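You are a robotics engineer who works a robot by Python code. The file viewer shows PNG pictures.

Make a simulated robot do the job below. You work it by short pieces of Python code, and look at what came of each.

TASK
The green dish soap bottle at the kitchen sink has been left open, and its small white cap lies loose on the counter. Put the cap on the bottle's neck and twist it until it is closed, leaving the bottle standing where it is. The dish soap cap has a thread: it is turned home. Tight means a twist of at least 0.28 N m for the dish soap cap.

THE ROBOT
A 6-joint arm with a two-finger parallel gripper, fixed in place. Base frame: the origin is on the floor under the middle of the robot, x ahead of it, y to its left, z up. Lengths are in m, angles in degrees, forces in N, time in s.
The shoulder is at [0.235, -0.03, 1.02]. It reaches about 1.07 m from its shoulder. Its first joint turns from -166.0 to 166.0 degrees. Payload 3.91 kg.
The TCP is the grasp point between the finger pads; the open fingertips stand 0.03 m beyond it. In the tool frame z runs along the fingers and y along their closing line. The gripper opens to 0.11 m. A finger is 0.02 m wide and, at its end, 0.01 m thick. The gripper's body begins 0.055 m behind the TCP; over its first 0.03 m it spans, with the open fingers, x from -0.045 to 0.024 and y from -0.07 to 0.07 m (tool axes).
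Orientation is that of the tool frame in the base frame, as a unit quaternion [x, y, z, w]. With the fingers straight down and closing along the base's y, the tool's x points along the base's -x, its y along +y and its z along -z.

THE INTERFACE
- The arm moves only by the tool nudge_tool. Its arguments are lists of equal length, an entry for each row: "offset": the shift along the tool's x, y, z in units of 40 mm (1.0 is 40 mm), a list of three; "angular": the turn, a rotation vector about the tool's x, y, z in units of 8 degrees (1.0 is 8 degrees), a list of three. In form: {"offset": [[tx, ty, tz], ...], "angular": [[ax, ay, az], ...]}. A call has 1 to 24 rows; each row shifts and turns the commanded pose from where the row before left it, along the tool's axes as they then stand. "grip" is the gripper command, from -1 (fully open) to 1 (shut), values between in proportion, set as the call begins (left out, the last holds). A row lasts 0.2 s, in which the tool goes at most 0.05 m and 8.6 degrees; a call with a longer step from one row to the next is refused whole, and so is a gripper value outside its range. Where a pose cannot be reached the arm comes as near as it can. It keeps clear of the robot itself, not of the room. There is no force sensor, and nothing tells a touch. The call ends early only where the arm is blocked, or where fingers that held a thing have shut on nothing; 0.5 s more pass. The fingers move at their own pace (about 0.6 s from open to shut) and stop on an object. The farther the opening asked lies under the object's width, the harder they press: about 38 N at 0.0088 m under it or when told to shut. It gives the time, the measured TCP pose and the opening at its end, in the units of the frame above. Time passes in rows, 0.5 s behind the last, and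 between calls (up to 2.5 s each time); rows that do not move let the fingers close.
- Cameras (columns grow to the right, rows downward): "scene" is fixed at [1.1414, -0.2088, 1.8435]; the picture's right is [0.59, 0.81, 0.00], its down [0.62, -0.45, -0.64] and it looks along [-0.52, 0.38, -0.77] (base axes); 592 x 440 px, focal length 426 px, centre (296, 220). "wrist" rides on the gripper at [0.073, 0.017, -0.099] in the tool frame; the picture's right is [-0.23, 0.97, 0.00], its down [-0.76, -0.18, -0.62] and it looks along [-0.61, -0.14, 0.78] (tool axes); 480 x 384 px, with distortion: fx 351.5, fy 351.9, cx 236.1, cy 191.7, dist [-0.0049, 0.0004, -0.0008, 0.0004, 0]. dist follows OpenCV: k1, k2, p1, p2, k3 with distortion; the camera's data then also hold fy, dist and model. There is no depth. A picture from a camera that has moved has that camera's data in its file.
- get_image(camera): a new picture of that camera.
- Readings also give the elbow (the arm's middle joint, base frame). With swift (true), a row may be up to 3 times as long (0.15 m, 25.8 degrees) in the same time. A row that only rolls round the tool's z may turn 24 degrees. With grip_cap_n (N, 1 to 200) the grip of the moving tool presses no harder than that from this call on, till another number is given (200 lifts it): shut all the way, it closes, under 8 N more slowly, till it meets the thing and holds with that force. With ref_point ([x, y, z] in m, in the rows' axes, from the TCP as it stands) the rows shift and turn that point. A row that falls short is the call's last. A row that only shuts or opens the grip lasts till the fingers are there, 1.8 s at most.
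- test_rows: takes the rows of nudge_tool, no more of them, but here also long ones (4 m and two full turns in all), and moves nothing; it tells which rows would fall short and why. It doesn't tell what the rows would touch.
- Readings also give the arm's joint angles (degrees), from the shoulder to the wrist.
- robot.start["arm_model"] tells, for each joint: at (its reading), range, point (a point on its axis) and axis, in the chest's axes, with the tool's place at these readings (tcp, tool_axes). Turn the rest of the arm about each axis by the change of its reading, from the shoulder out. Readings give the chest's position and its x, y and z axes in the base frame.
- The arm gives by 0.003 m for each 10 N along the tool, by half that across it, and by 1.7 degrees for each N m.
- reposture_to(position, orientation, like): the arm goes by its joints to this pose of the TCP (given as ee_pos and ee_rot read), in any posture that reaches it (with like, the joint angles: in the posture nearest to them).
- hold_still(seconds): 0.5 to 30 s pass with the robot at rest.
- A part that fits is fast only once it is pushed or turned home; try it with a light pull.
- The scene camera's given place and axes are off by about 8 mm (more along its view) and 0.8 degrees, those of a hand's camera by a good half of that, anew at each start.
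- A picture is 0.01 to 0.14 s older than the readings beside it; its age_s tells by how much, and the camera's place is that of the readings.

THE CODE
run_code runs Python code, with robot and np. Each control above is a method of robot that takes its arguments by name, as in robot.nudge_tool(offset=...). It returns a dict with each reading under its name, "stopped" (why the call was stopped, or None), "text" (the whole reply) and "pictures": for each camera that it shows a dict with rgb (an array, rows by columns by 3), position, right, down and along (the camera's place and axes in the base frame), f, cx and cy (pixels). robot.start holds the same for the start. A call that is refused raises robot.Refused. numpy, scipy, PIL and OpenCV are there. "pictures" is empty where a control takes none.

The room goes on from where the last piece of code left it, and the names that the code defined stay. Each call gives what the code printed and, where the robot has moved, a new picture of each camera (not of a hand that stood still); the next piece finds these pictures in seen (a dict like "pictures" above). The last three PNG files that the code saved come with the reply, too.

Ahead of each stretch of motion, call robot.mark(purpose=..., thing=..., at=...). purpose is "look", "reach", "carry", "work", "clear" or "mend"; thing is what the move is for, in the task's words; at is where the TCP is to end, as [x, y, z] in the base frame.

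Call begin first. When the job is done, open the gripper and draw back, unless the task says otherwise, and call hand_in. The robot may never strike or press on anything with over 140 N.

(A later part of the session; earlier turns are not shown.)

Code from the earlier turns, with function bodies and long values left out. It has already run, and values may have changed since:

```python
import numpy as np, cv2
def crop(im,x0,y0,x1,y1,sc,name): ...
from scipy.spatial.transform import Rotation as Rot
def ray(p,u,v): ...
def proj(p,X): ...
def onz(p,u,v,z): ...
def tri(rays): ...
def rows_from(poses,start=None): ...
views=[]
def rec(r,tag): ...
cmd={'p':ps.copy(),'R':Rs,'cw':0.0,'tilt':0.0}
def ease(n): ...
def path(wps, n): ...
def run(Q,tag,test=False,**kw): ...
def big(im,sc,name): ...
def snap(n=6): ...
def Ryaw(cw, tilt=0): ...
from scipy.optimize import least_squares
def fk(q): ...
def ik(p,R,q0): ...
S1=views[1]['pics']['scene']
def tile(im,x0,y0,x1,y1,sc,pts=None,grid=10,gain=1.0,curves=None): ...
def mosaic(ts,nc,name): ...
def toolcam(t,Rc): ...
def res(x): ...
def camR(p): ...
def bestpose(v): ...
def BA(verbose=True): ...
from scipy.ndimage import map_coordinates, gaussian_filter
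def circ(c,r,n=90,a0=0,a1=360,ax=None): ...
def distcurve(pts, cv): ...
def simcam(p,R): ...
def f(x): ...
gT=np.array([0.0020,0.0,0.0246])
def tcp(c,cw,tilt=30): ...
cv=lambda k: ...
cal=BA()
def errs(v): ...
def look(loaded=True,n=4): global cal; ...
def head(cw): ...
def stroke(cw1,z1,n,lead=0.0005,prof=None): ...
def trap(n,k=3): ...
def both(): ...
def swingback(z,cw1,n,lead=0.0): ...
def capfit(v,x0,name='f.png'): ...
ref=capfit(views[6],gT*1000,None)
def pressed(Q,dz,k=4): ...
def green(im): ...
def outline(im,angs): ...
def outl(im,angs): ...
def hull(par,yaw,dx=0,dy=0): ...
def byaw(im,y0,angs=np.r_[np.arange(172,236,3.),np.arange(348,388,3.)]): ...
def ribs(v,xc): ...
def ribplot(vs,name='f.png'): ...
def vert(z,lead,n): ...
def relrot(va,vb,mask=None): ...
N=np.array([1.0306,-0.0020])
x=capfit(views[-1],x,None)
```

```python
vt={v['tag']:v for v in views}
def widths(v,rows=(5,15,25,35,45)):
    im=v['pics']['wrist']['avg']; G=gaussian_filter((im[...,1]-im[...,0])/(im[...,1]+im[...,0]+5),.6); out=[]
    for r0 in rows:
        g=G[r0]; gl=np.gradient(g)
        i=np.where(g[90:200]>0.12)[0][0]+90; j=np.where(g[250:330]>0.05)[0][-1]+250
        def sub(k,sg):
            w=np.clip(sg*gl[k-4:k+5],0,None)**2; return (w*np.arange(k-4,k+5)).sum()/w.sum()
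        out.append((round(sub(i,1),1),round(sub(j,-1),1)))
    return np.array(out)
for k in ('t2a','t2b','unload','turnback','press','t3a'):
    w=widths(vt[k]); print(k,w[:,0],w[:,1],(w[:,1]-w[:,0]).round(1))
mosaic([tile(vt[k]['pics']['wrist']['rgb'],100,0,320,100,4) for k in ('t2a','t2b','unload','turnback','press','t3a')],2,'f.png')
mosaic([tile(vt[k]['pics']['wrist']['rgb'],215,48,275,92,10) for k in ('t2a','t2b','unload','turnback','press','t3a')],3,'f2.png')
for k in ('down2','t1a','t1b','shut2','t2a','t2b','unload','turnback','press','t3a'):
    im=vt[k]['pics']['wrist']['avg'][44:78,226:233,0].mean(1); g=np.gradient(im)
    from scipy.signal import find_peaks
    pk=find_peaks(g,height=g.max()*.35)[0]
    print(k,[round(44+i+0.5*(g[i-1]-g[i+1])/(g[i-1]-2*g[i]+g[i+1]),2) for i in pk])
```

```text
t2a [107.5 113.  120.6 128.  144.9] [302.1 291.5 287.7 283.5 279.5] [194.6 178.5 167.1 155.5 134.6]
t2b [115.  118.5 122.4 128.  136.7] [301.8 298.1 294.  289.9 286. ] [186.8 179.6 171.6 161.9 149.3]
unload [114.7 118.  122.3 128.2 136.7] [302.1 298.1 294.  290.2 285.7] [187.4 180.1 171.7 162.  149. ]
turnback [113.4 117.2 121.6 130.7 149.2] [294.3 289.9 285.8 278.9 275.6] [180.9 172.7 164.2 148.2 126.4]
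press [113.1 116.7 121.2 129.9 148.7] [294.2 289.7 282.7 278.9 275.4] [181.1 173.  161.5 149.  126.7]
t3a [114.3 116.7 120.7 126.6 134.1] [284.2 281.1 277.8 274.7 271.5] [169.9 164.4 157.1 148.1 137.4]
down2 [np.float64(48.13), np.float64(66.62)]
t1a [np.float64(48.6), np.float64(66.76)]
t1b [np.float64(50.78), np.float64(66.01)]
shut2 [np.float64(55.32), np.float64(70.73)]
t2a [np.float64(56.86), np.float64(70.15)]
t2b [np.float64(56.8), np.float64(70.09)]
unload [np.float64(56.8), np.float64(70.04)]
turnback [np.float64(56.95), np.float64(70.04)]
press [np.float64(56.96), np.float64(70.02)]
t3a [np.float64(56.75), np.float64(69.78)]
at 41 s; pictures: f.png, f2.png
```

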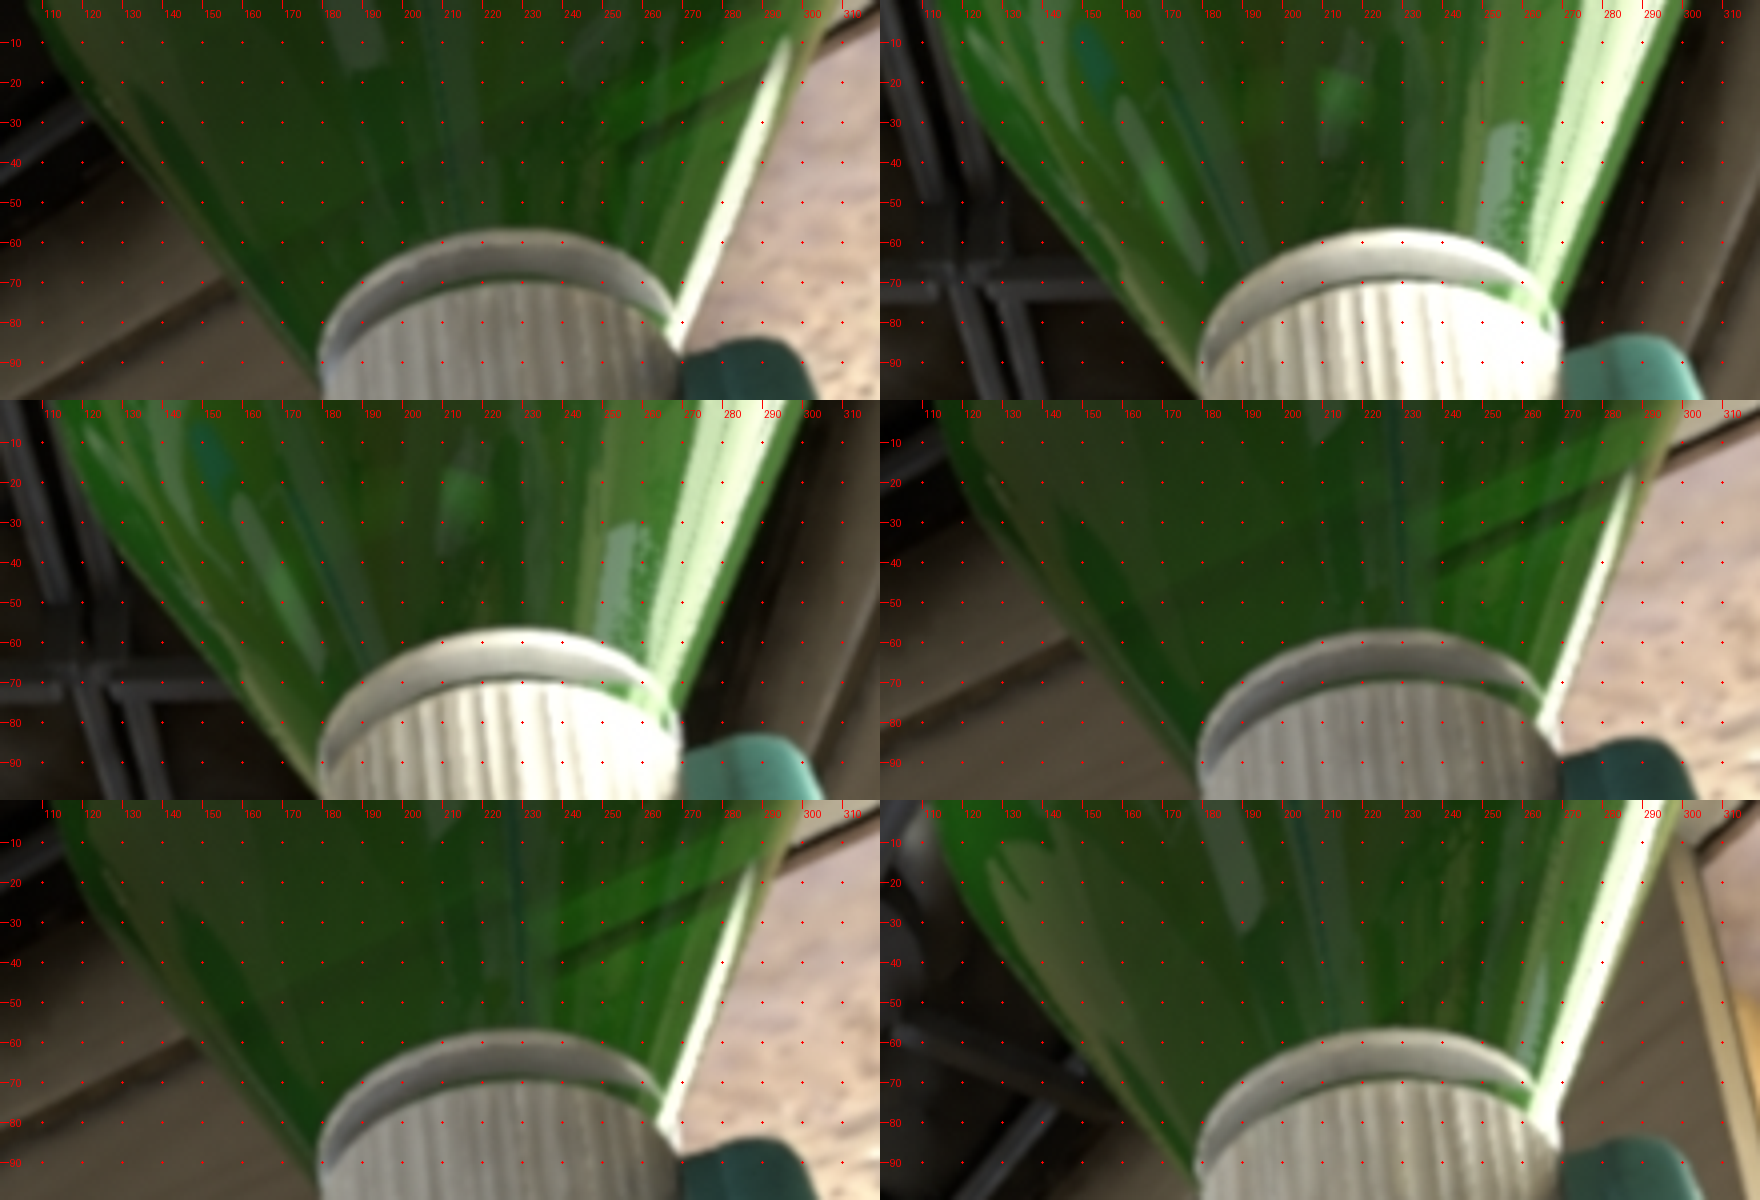

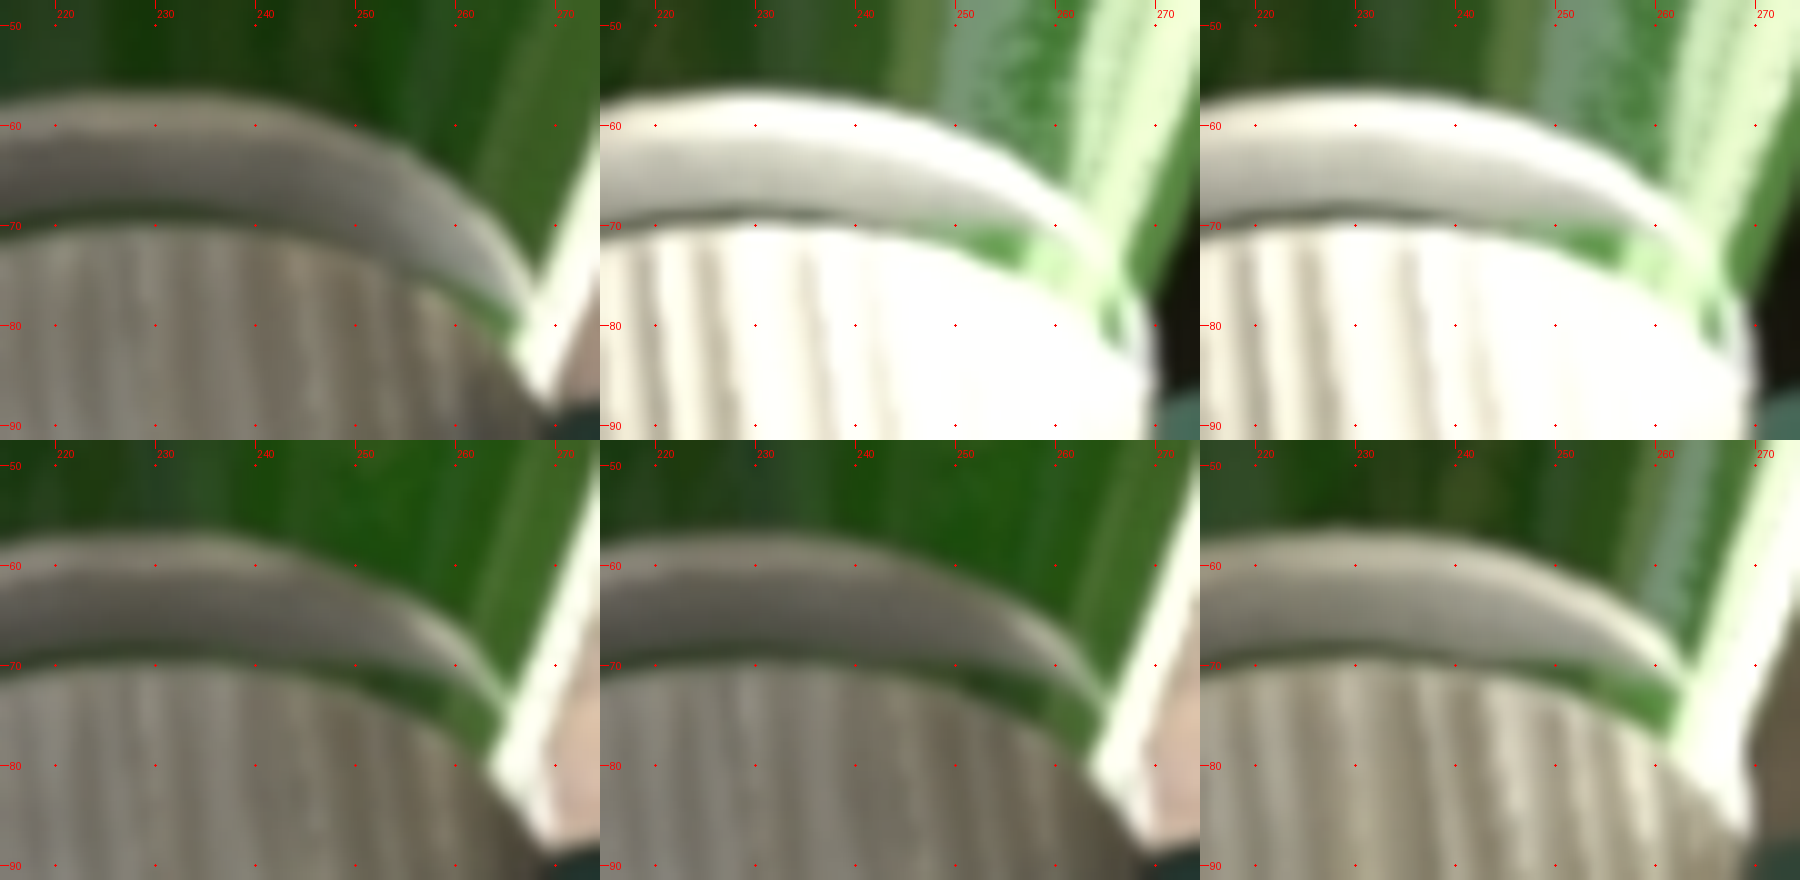

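```python
robot.mark(purpose='mend',thing='dish soap bottle',at=tcp([1.031,-0.004,1.156],38).tolist())
N=np.array([1.0310,-0.0030])
r=run(vert(1.1572,0.0005,4),'unload2'); look()
print('bottle',byaw(views[-1]['pics']['scene']['avg'],5))
r=robot.nudge_tool(offset=[[0,0,0]],angular=[[0,0,0]],grip=0.2); print(r['text']); rec(r,'open3'); both()
x3=capfit(views[-1],x,None); print('now',x3,'base offset',cmd['R'].apply(x3-x)); print('bottle',byaw(views[-1]['pics']['scene']['avg'],5))
```

```text
max step 4.82770571237823 mm 0.0 deg
clock: 42.4
ee_pos: [1.022, 0.0039, 1.1782]
ee_rot: [0.314, 0.913, -0.085, 0.245]
grip_width: 0.0323
joint angles: [-7.9, 35.1, 0.0, 59.4, -23.4, 65.6, 51.9]
elbow: [0.5115, 0.0092, 1.3465]
joints allow a turn about the tool's z of: [120.0, -220.0]
chest position: [0.2367, 0.0016, 1.0203]
chest axes: [[1.0, 0.0002, -0.0002], [-0.0002, 1.0, 0.0], [0.0002, 0.0, 1.0]]
err mm [-1.07  0.7  -1.3 ] deg(base) [-0.1  -0.01  0.02]
  unload2 meas [-1.1  0.7 -1.3] [-0.1  -0.01  0.02]
  unload2 cam [-2.1  1.7 -2.1] [-0.24 -0.09 -0.13]
  unload2 fk [-1.7  1.6 -2. ] [-0.17  0.06 -0.04]
cap centre by arm [1029.8   -2.1 1155.4]
bottle (array([ 7.81, -0.61, -1.46]), np.float64(0.09))
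clock: 44.0
ee_pos: [1.0227, 0.0044, 1.1777]
ee_rot: [0.315, 0.913, -0.086, 0.245]
grip_width: 0.0444
joint angles: [-7.8, 35.2, 0.0, 59.3, -23.4, 65.6, 51.8]
elbow: [0.5143, 0.0063, 1.3486]
joints allow a turn about the tool's z of: [120.0, -220.0]
chest position: [0.2366, 0.0015, 1.0203]
chest axes: [[1.0, 0.0, -0.0001], [0.0, 1.0, 0.0], [0.0001, 0.0, 1.0]]
  open3 meas [-0.4  1.2 -1.8] [-0.18  0.02 -0.11]
  open3 cam [-0.3  0.4 -2.8] [-0.22  0.05 -0.04]
  open3 fk [-1.   0.3 -2.5] [-0.21  0.09 -0.06]
cap centre by arm [1030.8   -2.8 1154.8]
now [ 3.48665568 -0.8779679  20.72387657] base offset [-2.95602851  0.88977412  0.38182724]
bottle (array([ 7.81, -3.01,  0.02]), np.float64(0.38))
at 44 s; pictures: scene, wrist, f.png, f2.png
```

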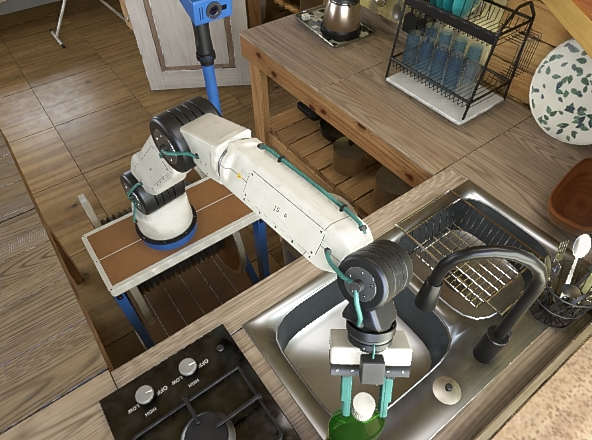

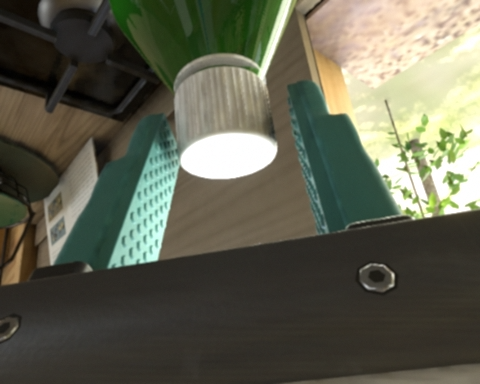

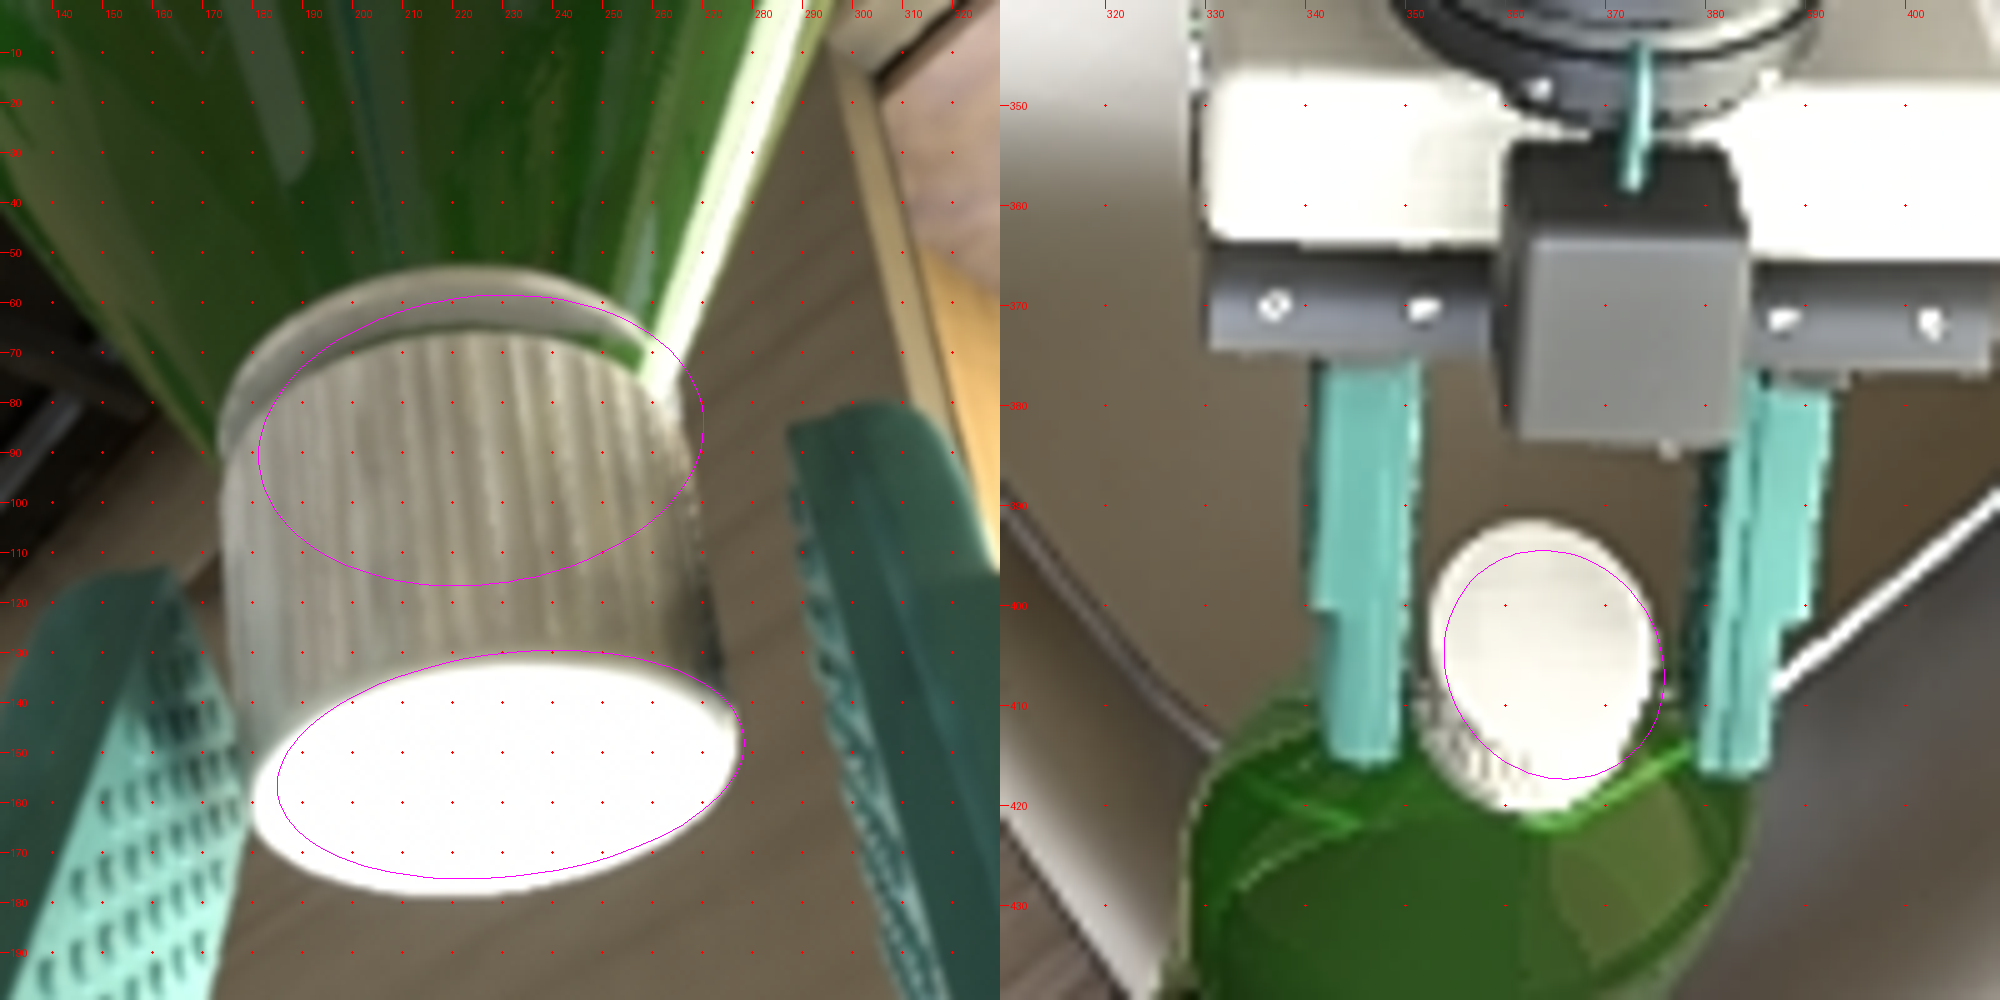

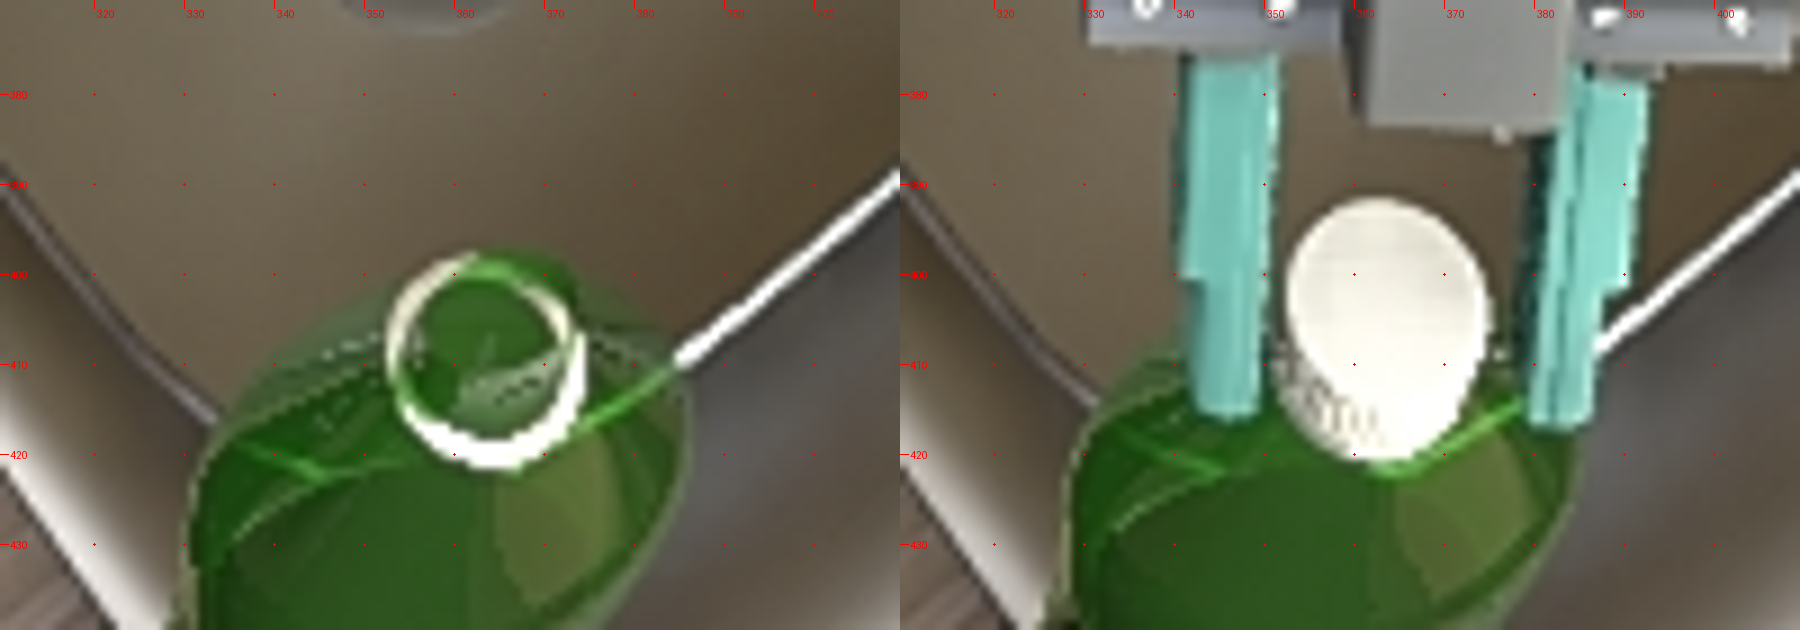

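```python
pics,_=snap(5); vv=dict(views[-1]); vv['pics']=pics
print(capfit(vv,x3),byaw(pics['scene']['avg'],7))
def flow(A,B,box,n=30):
    A=cv2.cvtColor(A,cv2.COLOR_RGB2GRAY);B=cv2.cvtColor(B,cv2.COLOR_RGB2GRAY)
    m=np.zeros_like(A);m[box[1]:box[3],box[0]:box[2]]=255
    k=A[m>0].mean()/B[m>0].mean();B=np.clip(B*k,0,255).round().astype(np.uint8)
    p=cv2.goodFeaturesToTrack(A,n,.05,5,mask=m);q,st,_=cv2.calcOpticalFlowPyrLK(A,B,p,None,winSize=(15,15),maxLevel=1)
    return np.median((q-p)[:,0],0).round(2)
print('cart',flow(S1['rgb'],pics['scene']['rgb'],(75,230,135,300)),'hob',flow(S1['rgb'],pics['scene']['rgb'],(110,350,230,420)))
print('bottle since last',flow(views[-1]['pics']['scene']['rgb'],pics['scene']['rgb'],(328,408,385,436)))
vt={v['tag']:v for v in views}
for a,b in (('t3a','unload2'),('unload2','open3')):
    print(a,b,[flow(vt[a]['pics']['wrist']['rgb'],vt[b]['pics']['wrist']['rgb'],bx) for bx in ((385,110,470,195),(5,140,70,230),(10,10,105,100))])
views[-1]['pics']=pics
```

```text
[ 3.50406622 -0.8750633  20.68851125] (array([ 7.86, -2.96, -0.07]), np.float64(0.37))
cart [-0.01  0.01] hob [0.   0.01]
bottle since last [0. 0.]
t3a unload2 [array([3.13, 1.29], dtype=float32), array([3.08, 2.06], dtype=float32), array([2.75, 3.42], dtype=float32)]
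unload2 open3 [array([0.23, 1.2 ], dtype=float32), array([0.09, 0.55], dtype=float32), array([0.6 , 0.63], dtype=float32)]
at 44 s; pictures: f.png
```

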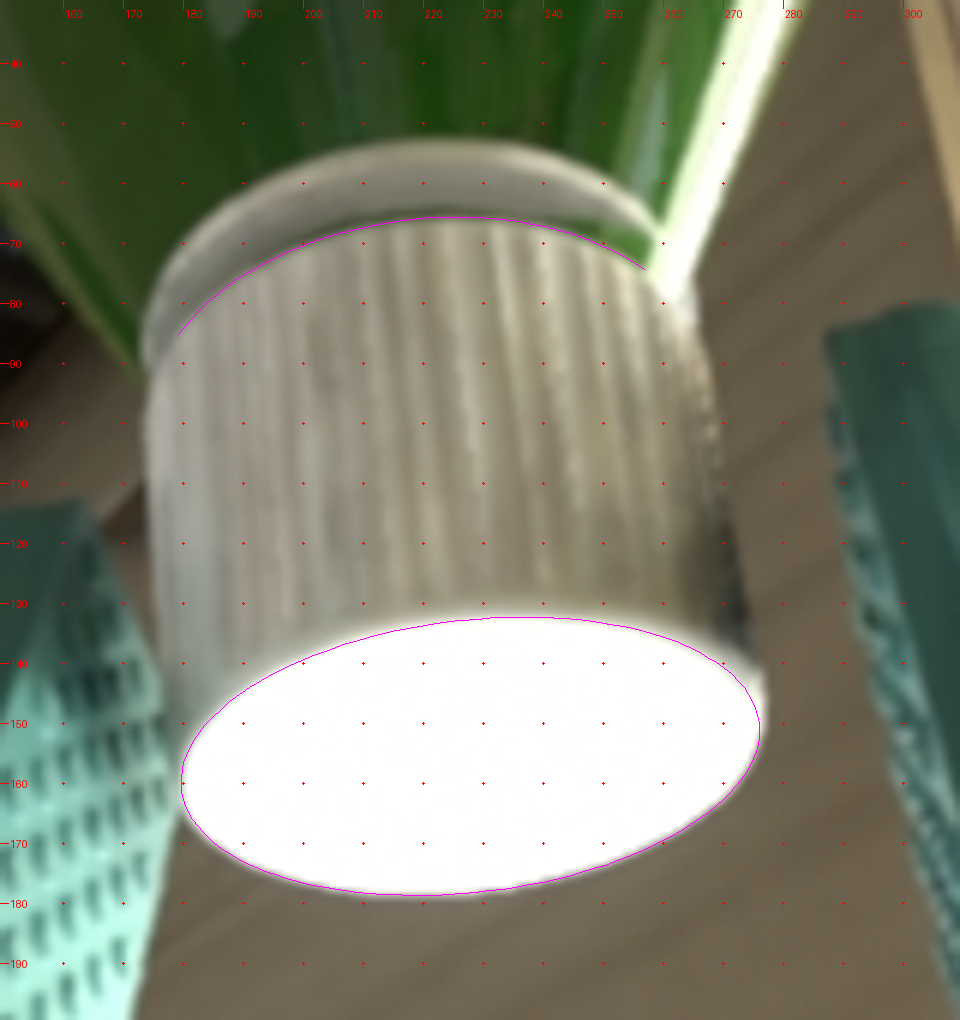

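```python
c0=cmd['p']+cmd['R'].apply(gT)
d=cmd['R'].apply(x3-ref)/1000; print(d)
N=c0[:2]+d[:2]+0.0003*head(38)[:2]
robot.mark(purpose='reach',thing='dish soap cap',at=tcp([*N,1.156],38).tolist())
r=run(vert(1.1575,0.0,2),'adj3'); look()
x3=capfit(views[-1],x,None); print('now',x3,'base offset',cmd['R'].apply(x3-ref))
if abs(x3[1]-0.2)<0.6:
    r=robot.nudge_tool(offset=[[0,0,0]],angular=[[0,0,0]],grip=1); print(r['text']); rec(r,'shut3'); both()
    x=capfit(views[-1],x3,None); print('now',x,'base offset',cmd['R'].apply(x-ref))
    print('bottle moved',flow(views[-2]['pics']['scene']['rgb'],views[-1]['pics']['scene']['rgb'],(326,420,388,436)),byaw(views[-1]['pics']['scene']['avg'],7))
```

```text
[-0.00316233  0.00120494  0.0019925 ]
max step 1.5565923420310865 mm 0.0 deg
clock: 44.7
ee_pos: [1.0198, 0.0061, 1.1783]
ee_rot: [0.315, 0.913, -0.086, 0.245]
grip_width: 0.0444
joint angles: [-8.1, 34.8, 0.0, 59.9, -23.5, 65.5, 52.1]
elbow: [0.5082, 0.0081, 1.3499]
joints allow a turn about the tool's z of: [120.0, -220.0]
chest position: [0.2366, 0.0016, 1.0203]
chest axes: [[1.0, 0.0, 0.0], [0.0, 1.0, 0.0], [0.0, 0.0, 1.0]]
err mm [-0.34  1.88 -1.5 ] deg(base) [-0.18  0.02 -0.11]
  adj3 meas [-0.3  1.9 -1.5] [-0.18  0.02 -0.11]
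  adj3 cam [-0.7  1.8 -2.1] [-0.23  0.02 -0.15]
  adj3 fk [-0.8  2.8 -2.4] [-0.2   0.09  0.03]
cap centre by arm [1027.8   -0.2 1155.5]
now [ 1.11453116 -0.99945389 22.38446783] base offset [-0.96401272 -0.66674006  1.74045081]
at 45 s; pictures: scene, wrist, f.png
```

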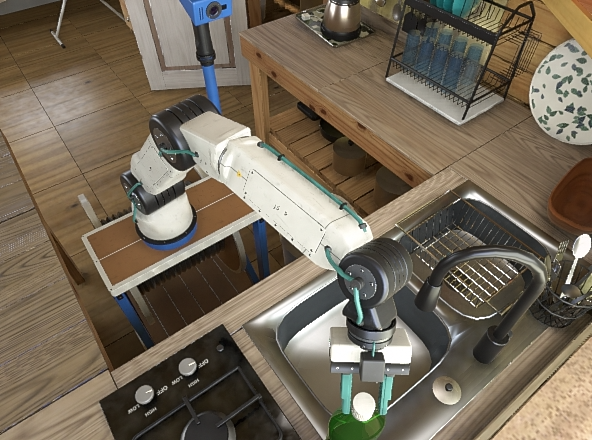

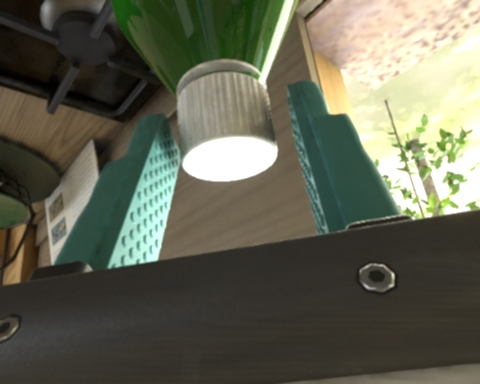

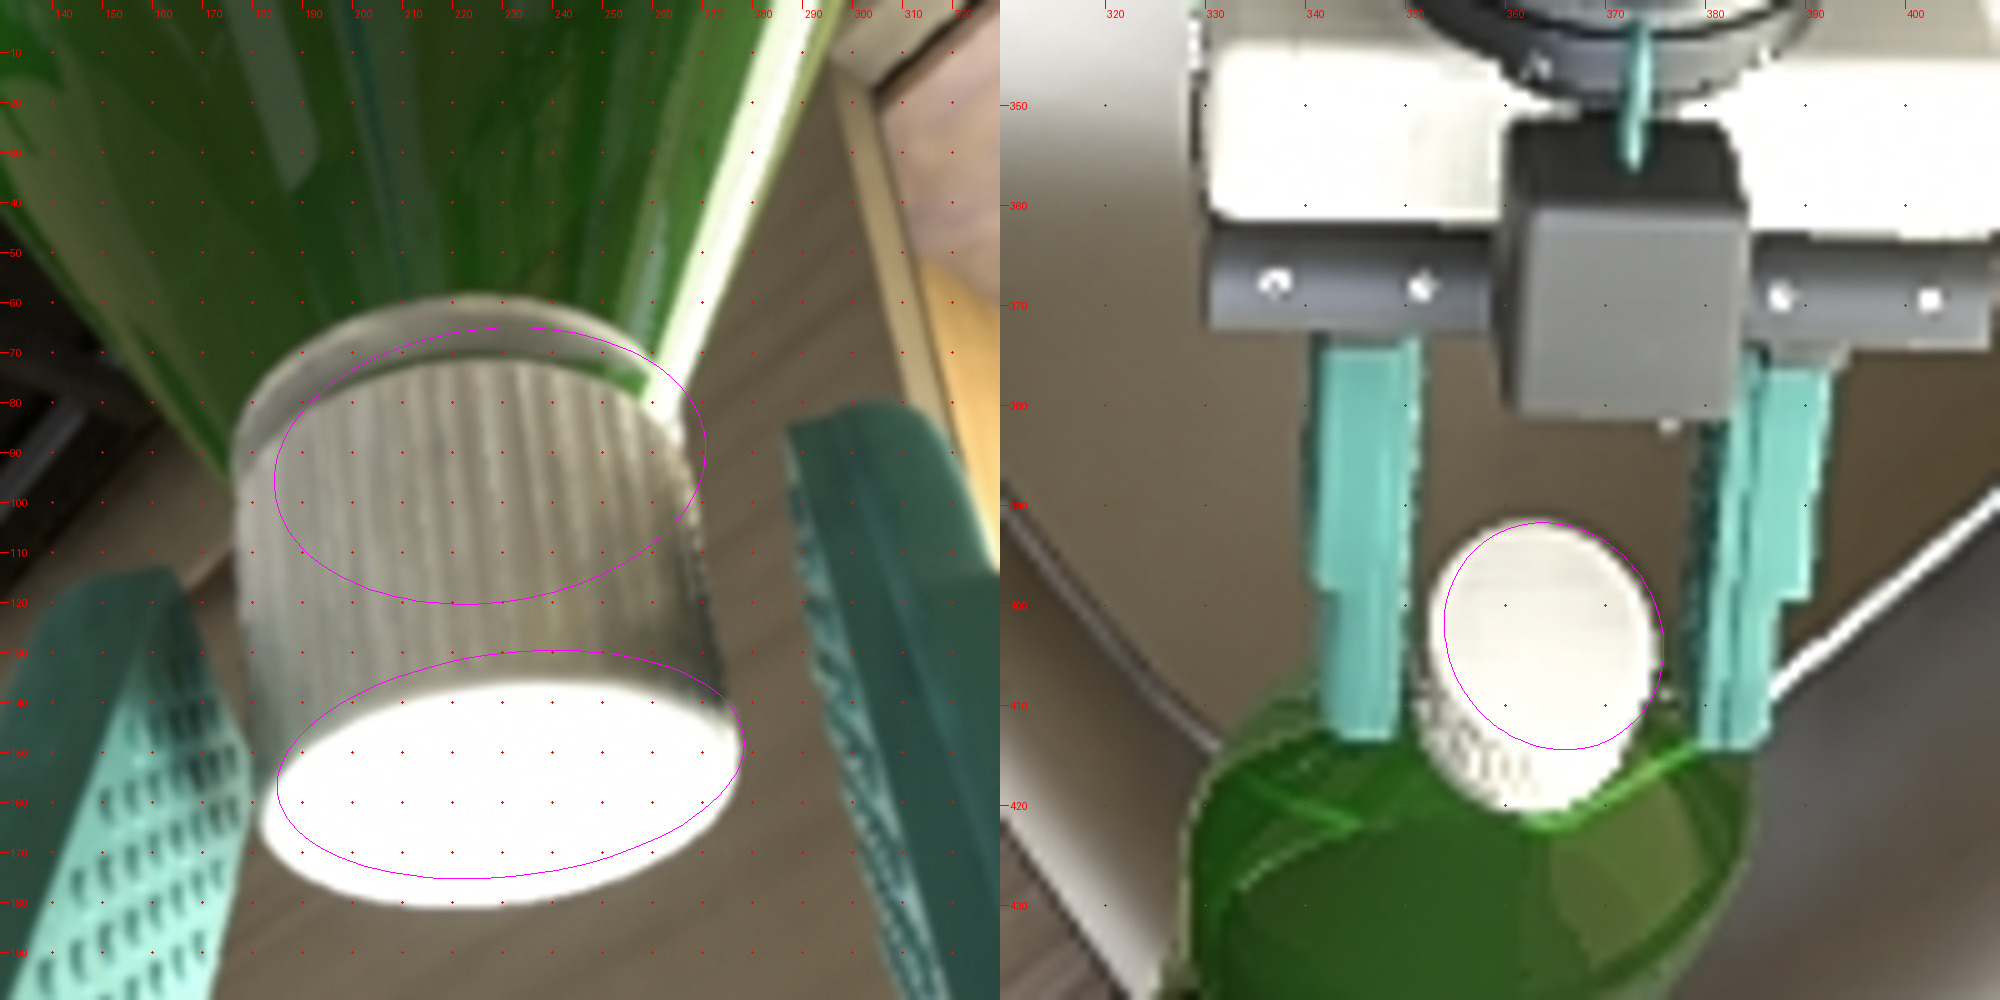

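```python
N=N+cmd['R'].apply([0,-0.0012,0])[:2]
r=run(vert(1.1575,0.0,1),'adj4'); look()
x3=capfit(views[-1],x,None); print('now',x3)
r=robot.nudge_tool(offset=[[0,0,0]],angular=[[0,0,0]],grip=1); print(r['text']); rec(r,'shut3'); both()
x=capfit(views[-1],x3,None); print('now',x,'base offset',cmd['R'].apply(x-ref))
flat=views[-2]
def sshift(va,vb):
    # shift of the cap's top in the scene picture, as mm in the base frame
    out=[]
    for v in (va,vb):
        im=v['pics']['scene']['avg']; im=im/im[300:330,170:200].mean()
        G=gaussian_filter(im[...,0],.5); c0=np.array([363.5,403.]); P=[]
        for a in np.radians(np.arange(215,330,4.)):
            t=np.arange(8,16,.02);U=c0+t[:,None]*[np.cos(a),np.sin(a)];g=map_coordinates(G,U[:,::-1].T,order=3)
            P.append(U[np.argmin(np.gradient(g))])
        so=least_squares(lambda c:distcurve(np.array(P),proj(cal['S'],circ([c[0]/1000,c[1]/1000,1.17],.0168))),[1027,-1],loss='soft_l1',f_scale=.2)
        out.append(so.x)
    return (out[1]-out[0]).round(2),out[1].round(2)
print('cap moved',sshift(flat,views[-1]))
```

```text
max step 1.2000000000000544 mm 0.0 deg
clock: 45.1
ee_pos: [1.0192, 0.0044, 1.1782]
ee_rot: [0.315, 0.913, -0.086, 0.245]
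grip_width: 0.0444
joint angles: [-8.0, 34.7, 0.0, 60.1, -23.5, 65.4, 52.1]
elbow: [0.5082, 0.0081, 1.3499]
joints allow a turn about the tool's z of: [120.0, -220.0]
chest position: [0.2366, 0.0015, 1.0203]
chest axes: [[1.0, 0.0, -0.0001], [0.0, 1.0, 0.0], [0.0001, 0.0, 1.0]]
err mm [-0.2   1.13 -1.6 ] deg(base) [-0.18  0.02 -0.11]
  adj4 meas [-0.2  1.1 -1.6] [-0.18  0.02 -0.11]
  adj4 cam [-0.6  1.4 -3. ] [-0.14  0.01 -0.22]
  adj4 fk [-0.5  2.3 -2.7] [-0.2   0.1  -0.03]
cap centre by arm [1027.3   -1.7 1155.1]
now [ 0.77296959 -0.41705331 22.27419062]
clock: 46.4
ee_pos: [1.019, 0.0046, 1.178]
ee_rot: [0.315, 0.913, -0.087, 0.245]
grip_width: 0.0321
joint angles: [-7.9, 34.6, 0.0, 60.1, -23.4, 65.5, 52.0]
elbow: [0.5082, 0.0081, 1.3499]
joints allow a turn about the tool's z of: [120.0, -220.0]
chest position: [0.2366, 0.0015, 1.0203]
chest axes: [[1.0, 0.0, -0.0001], [0.0, 1.0, 0.0], [0.0001, 0.0, 1.0]]
  shut3 meas [-0.4  1.3 -1.8] [-0.28  0.06 -0.14]
  shut3 cam [-0.5  1.  -2.1] [-0.16  0.12 -0.06]
  shut3 fk [-1.1  1.1 -1.5] [-0.14  0.14 -0.09]
cap centre by arm [1027.    -2.2 1155.7]
now [ 0.7146249   0.22224244 22.95977444] base offset [ 0.28772351 -0.09434869  1.4421738 ]
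cap moved (array([-0.01, -0.24]), array([1027.34,   -2.71]))
at 46 s; pictures: scene, wrist, f.png, f2.png
```

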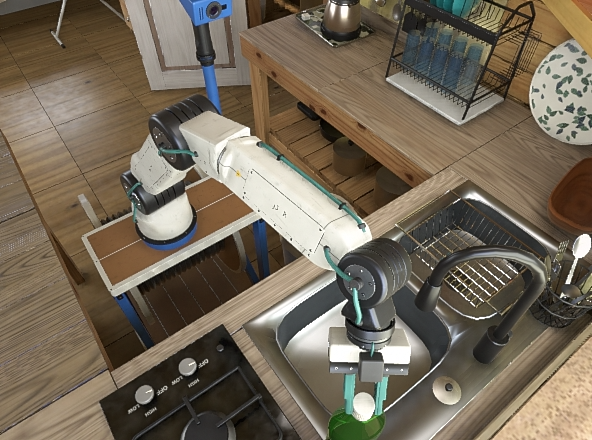

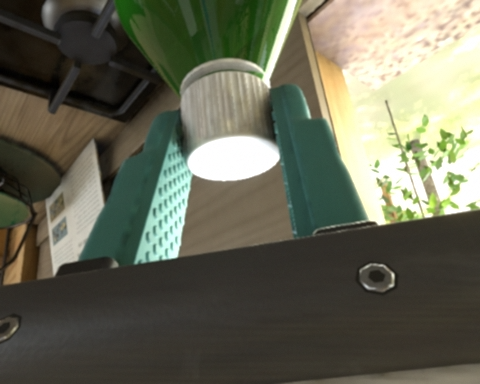

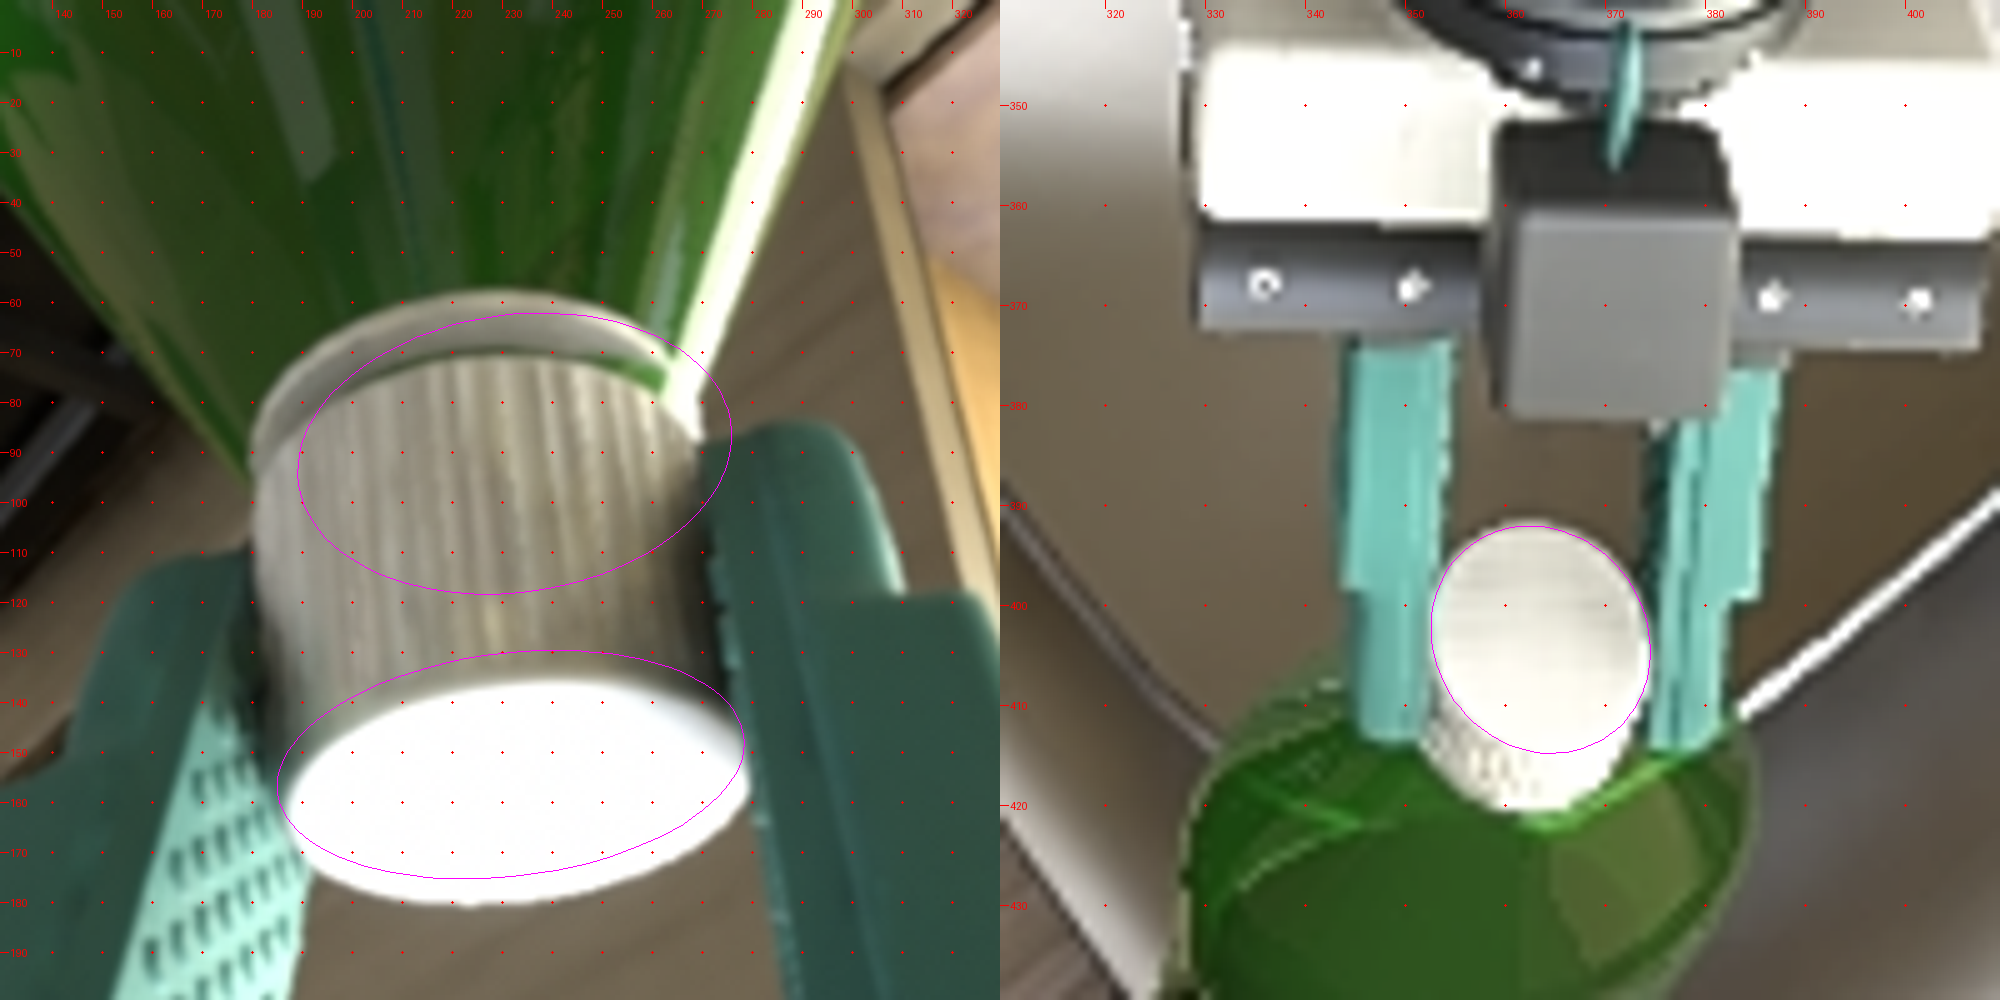

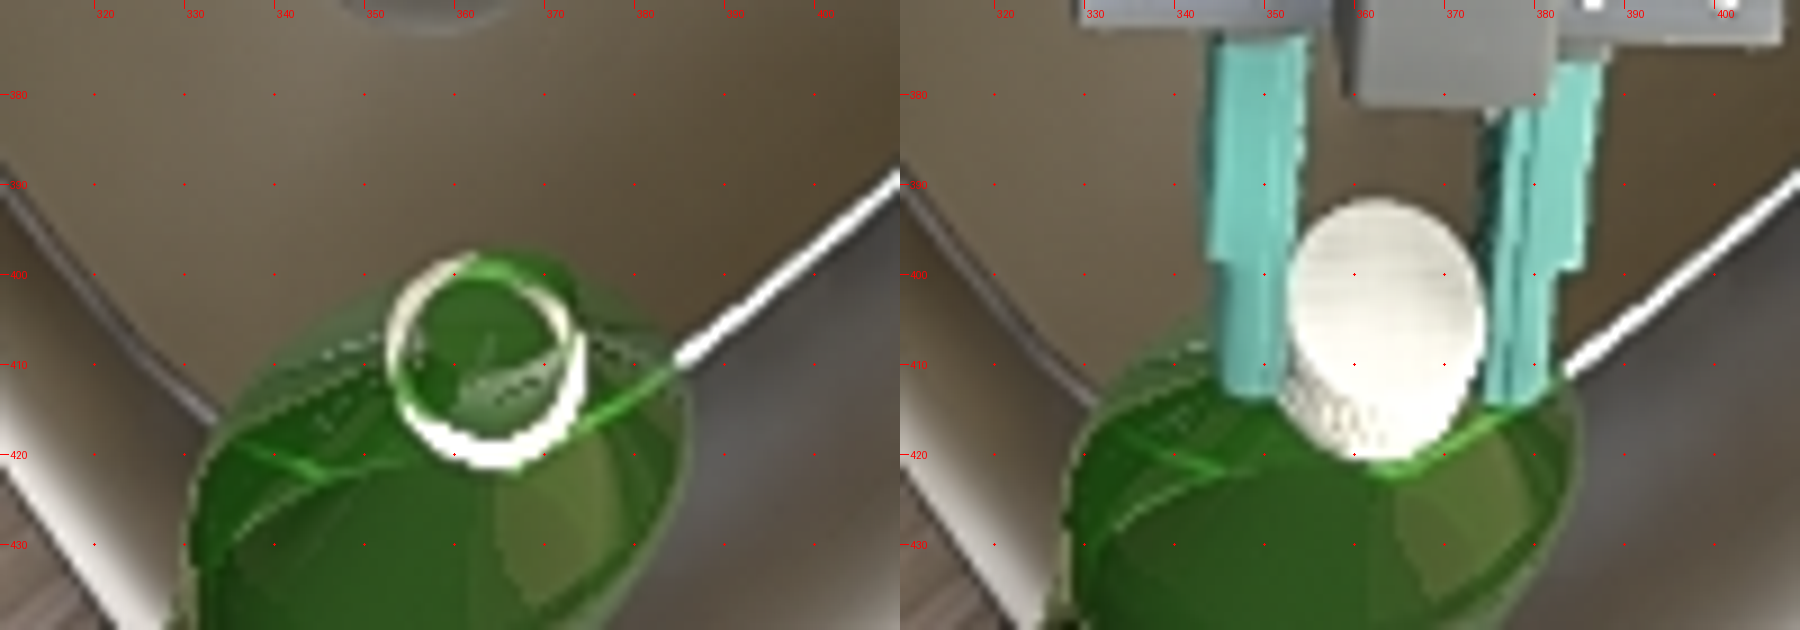

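```python
vref=views[-1]
def handmove(va,vb):
    A=va['pics']['wrist']['avg'].mean(2);B=vb['pics']['wrist']['avg'].mean(2)
    def nm(I):
        m=gaussian_filter(I,8);sd=np.sqrt(gaussian_filter((I-m)**2,8))+4; return np.clip(128+50*(I-m)/sd,0,255).round().astype(np.uint8)
    A8,B8=nm(A),nm(B); wc=va['wc']; P=[];X=[];Qq=[]
    for bx,kind in (((385,105,470,190),'far'),((8,140,70,225),'wall'),((10,10,105,100),'hob'),((335,10,430,55),'sill')):
        m=np.zeros_like(A8);m[bx[1]:bx[3],bx[0]:bx[2]]=255
        p=cv2.goodFeaturesToTrack(A8,25,.1,6,mask=m,blockSize=7);q,st,_=cv2.calcOpticalFlowPyrLK(A8,B8,p,None,winSize=(17,17),maxLevel=2)
        for (u,v),w in zip(p[:,0],q[:,0]):
            o,d=ray(wc,u,v)
            X.append(o+d*{'far':1.5,'wall':0.7,'hob':(0.915-o[2])/d[2] if kind=='hob' else 0,'sill':0.4}[kind]);Qq.append(w);P.append(kind)
    X=np.array(X);Qq=np.array(Qq);p_,R_=bestpose(va);c=p_+R_.apply(gT)
    def f(x):
        dR=Rot.from_rotvec(np.radians(x[3:])); return (proj(simcam(c+dR.apply(p_-c)+x[:3]/1000,dR*R_),X)-Qq).ravel()
    def g(x):  # rigid with a bottle whose base stays
        return f(np.r_[np.cross(np.radians(x),[0,0,260]),x])
    so=least_squares(f,np.zeros(6),loss='cauchy',f_scale=.3); s2=least_squares(g,so.x[3:],loss='cauchy',f_scale=.3)
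    return dict(mm=so.x[:3].round(2),deg=so.x[3:].round(3),res=np.median(np.abs(so.fun)).round(2),deg_base_fixed=s2.x.round(3),res2=np.median(np.abs(s2.fun)).round(2))
print('check',handmove(vt['open3'],vref)); print('t3a->open',handmove(vt['t3a'],vt['open3']))
robot.mark(purpose='work',thing='dish soap cap',at=tcp([*N,1.155],42).tolist())
Nflat=N.copy(); N=Nflat+[0.0006,0]
r=run(vert(1.1575-0.0165,0.0041,6),'press2'); both()
print(handmove(vref,views[-1])); print('cap moved',sshift(vref,views[-1])); print(capfit(views[-1],x,None))
```

```text
check {'mm': array([-3.33,  0.8 ,  0.31]), 'deg': array([-0.018,  0.057, -0.004]), 'res': np.float64(0.07), 'deg_base_fixed': array([ 0.056,  0.087, -0.05 ]), 'res2': np.float64(0.84)}
t3a->open {'mm': array([-0.31,  1.1 , -0.16]), 'deg': array([ 0.3  ,  0.452, -0.426]), 'res': np.float64(0.06), 'deg_base_fixed': array([ 0.459,  0.467, -0.385]), 'res2': np.float64(1.13)}
max step 4.2814791026858465 mm 0.0 deg
clock: 47.7
ee_pos: [1.0201, 0.0045, 1.178]
ee_rot: [0.315, 0.912, -0.086, 0.25]
grip_width: 0.0321
joint angles: [-8.0, 34.7, 0.0, 60.2, -23.8, 64.9, 52.4]
elbow: [0.5082, 0.0081, 1.3499]
joints allow a turn about the tool's z of: [120.0, -220.0]
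chest position: [0.2349, 0.0002, 1.0196]
chest axes: [[1.0, 0.0001, 0.0011], [-0.0001, 1.0, 0.0], [-0.0011, 0.0, 1.0]]
err mm [-3.13  3.75 14.7 ] deg(base) [-0.37 -0.53 -0.1 ]
  press2 meas [-3.1  3.8 14.7] [-0.37 -0.53 -0.1 ]
  press2 cam [-4.   2.8 13.3] [-0.31 -0.54 -0.09]
  press2 fk [-2.9  4.5 13.9] [-0.31 -0.39 -0.06]
cap centre by arm [1028.4   -2.2 1155.1]
{'mm': array([ 0.79, -0.22, -0.06]), 'deg': array([-0.069, -0.473,  0.001]), 'res': np.float64(0.06), 'deg_base_fixed': array([-0.146, -0.504,  0.041]), 'res2': np.float64(0.67)}
cap moved (array([ 0.63, -0.19]), array([1027.97,   -2.9 ]))
[ 0.65436869  0.20919482 23.08599146]
at 48 s; pictures: scene, wrist, f.png, f2.png
```

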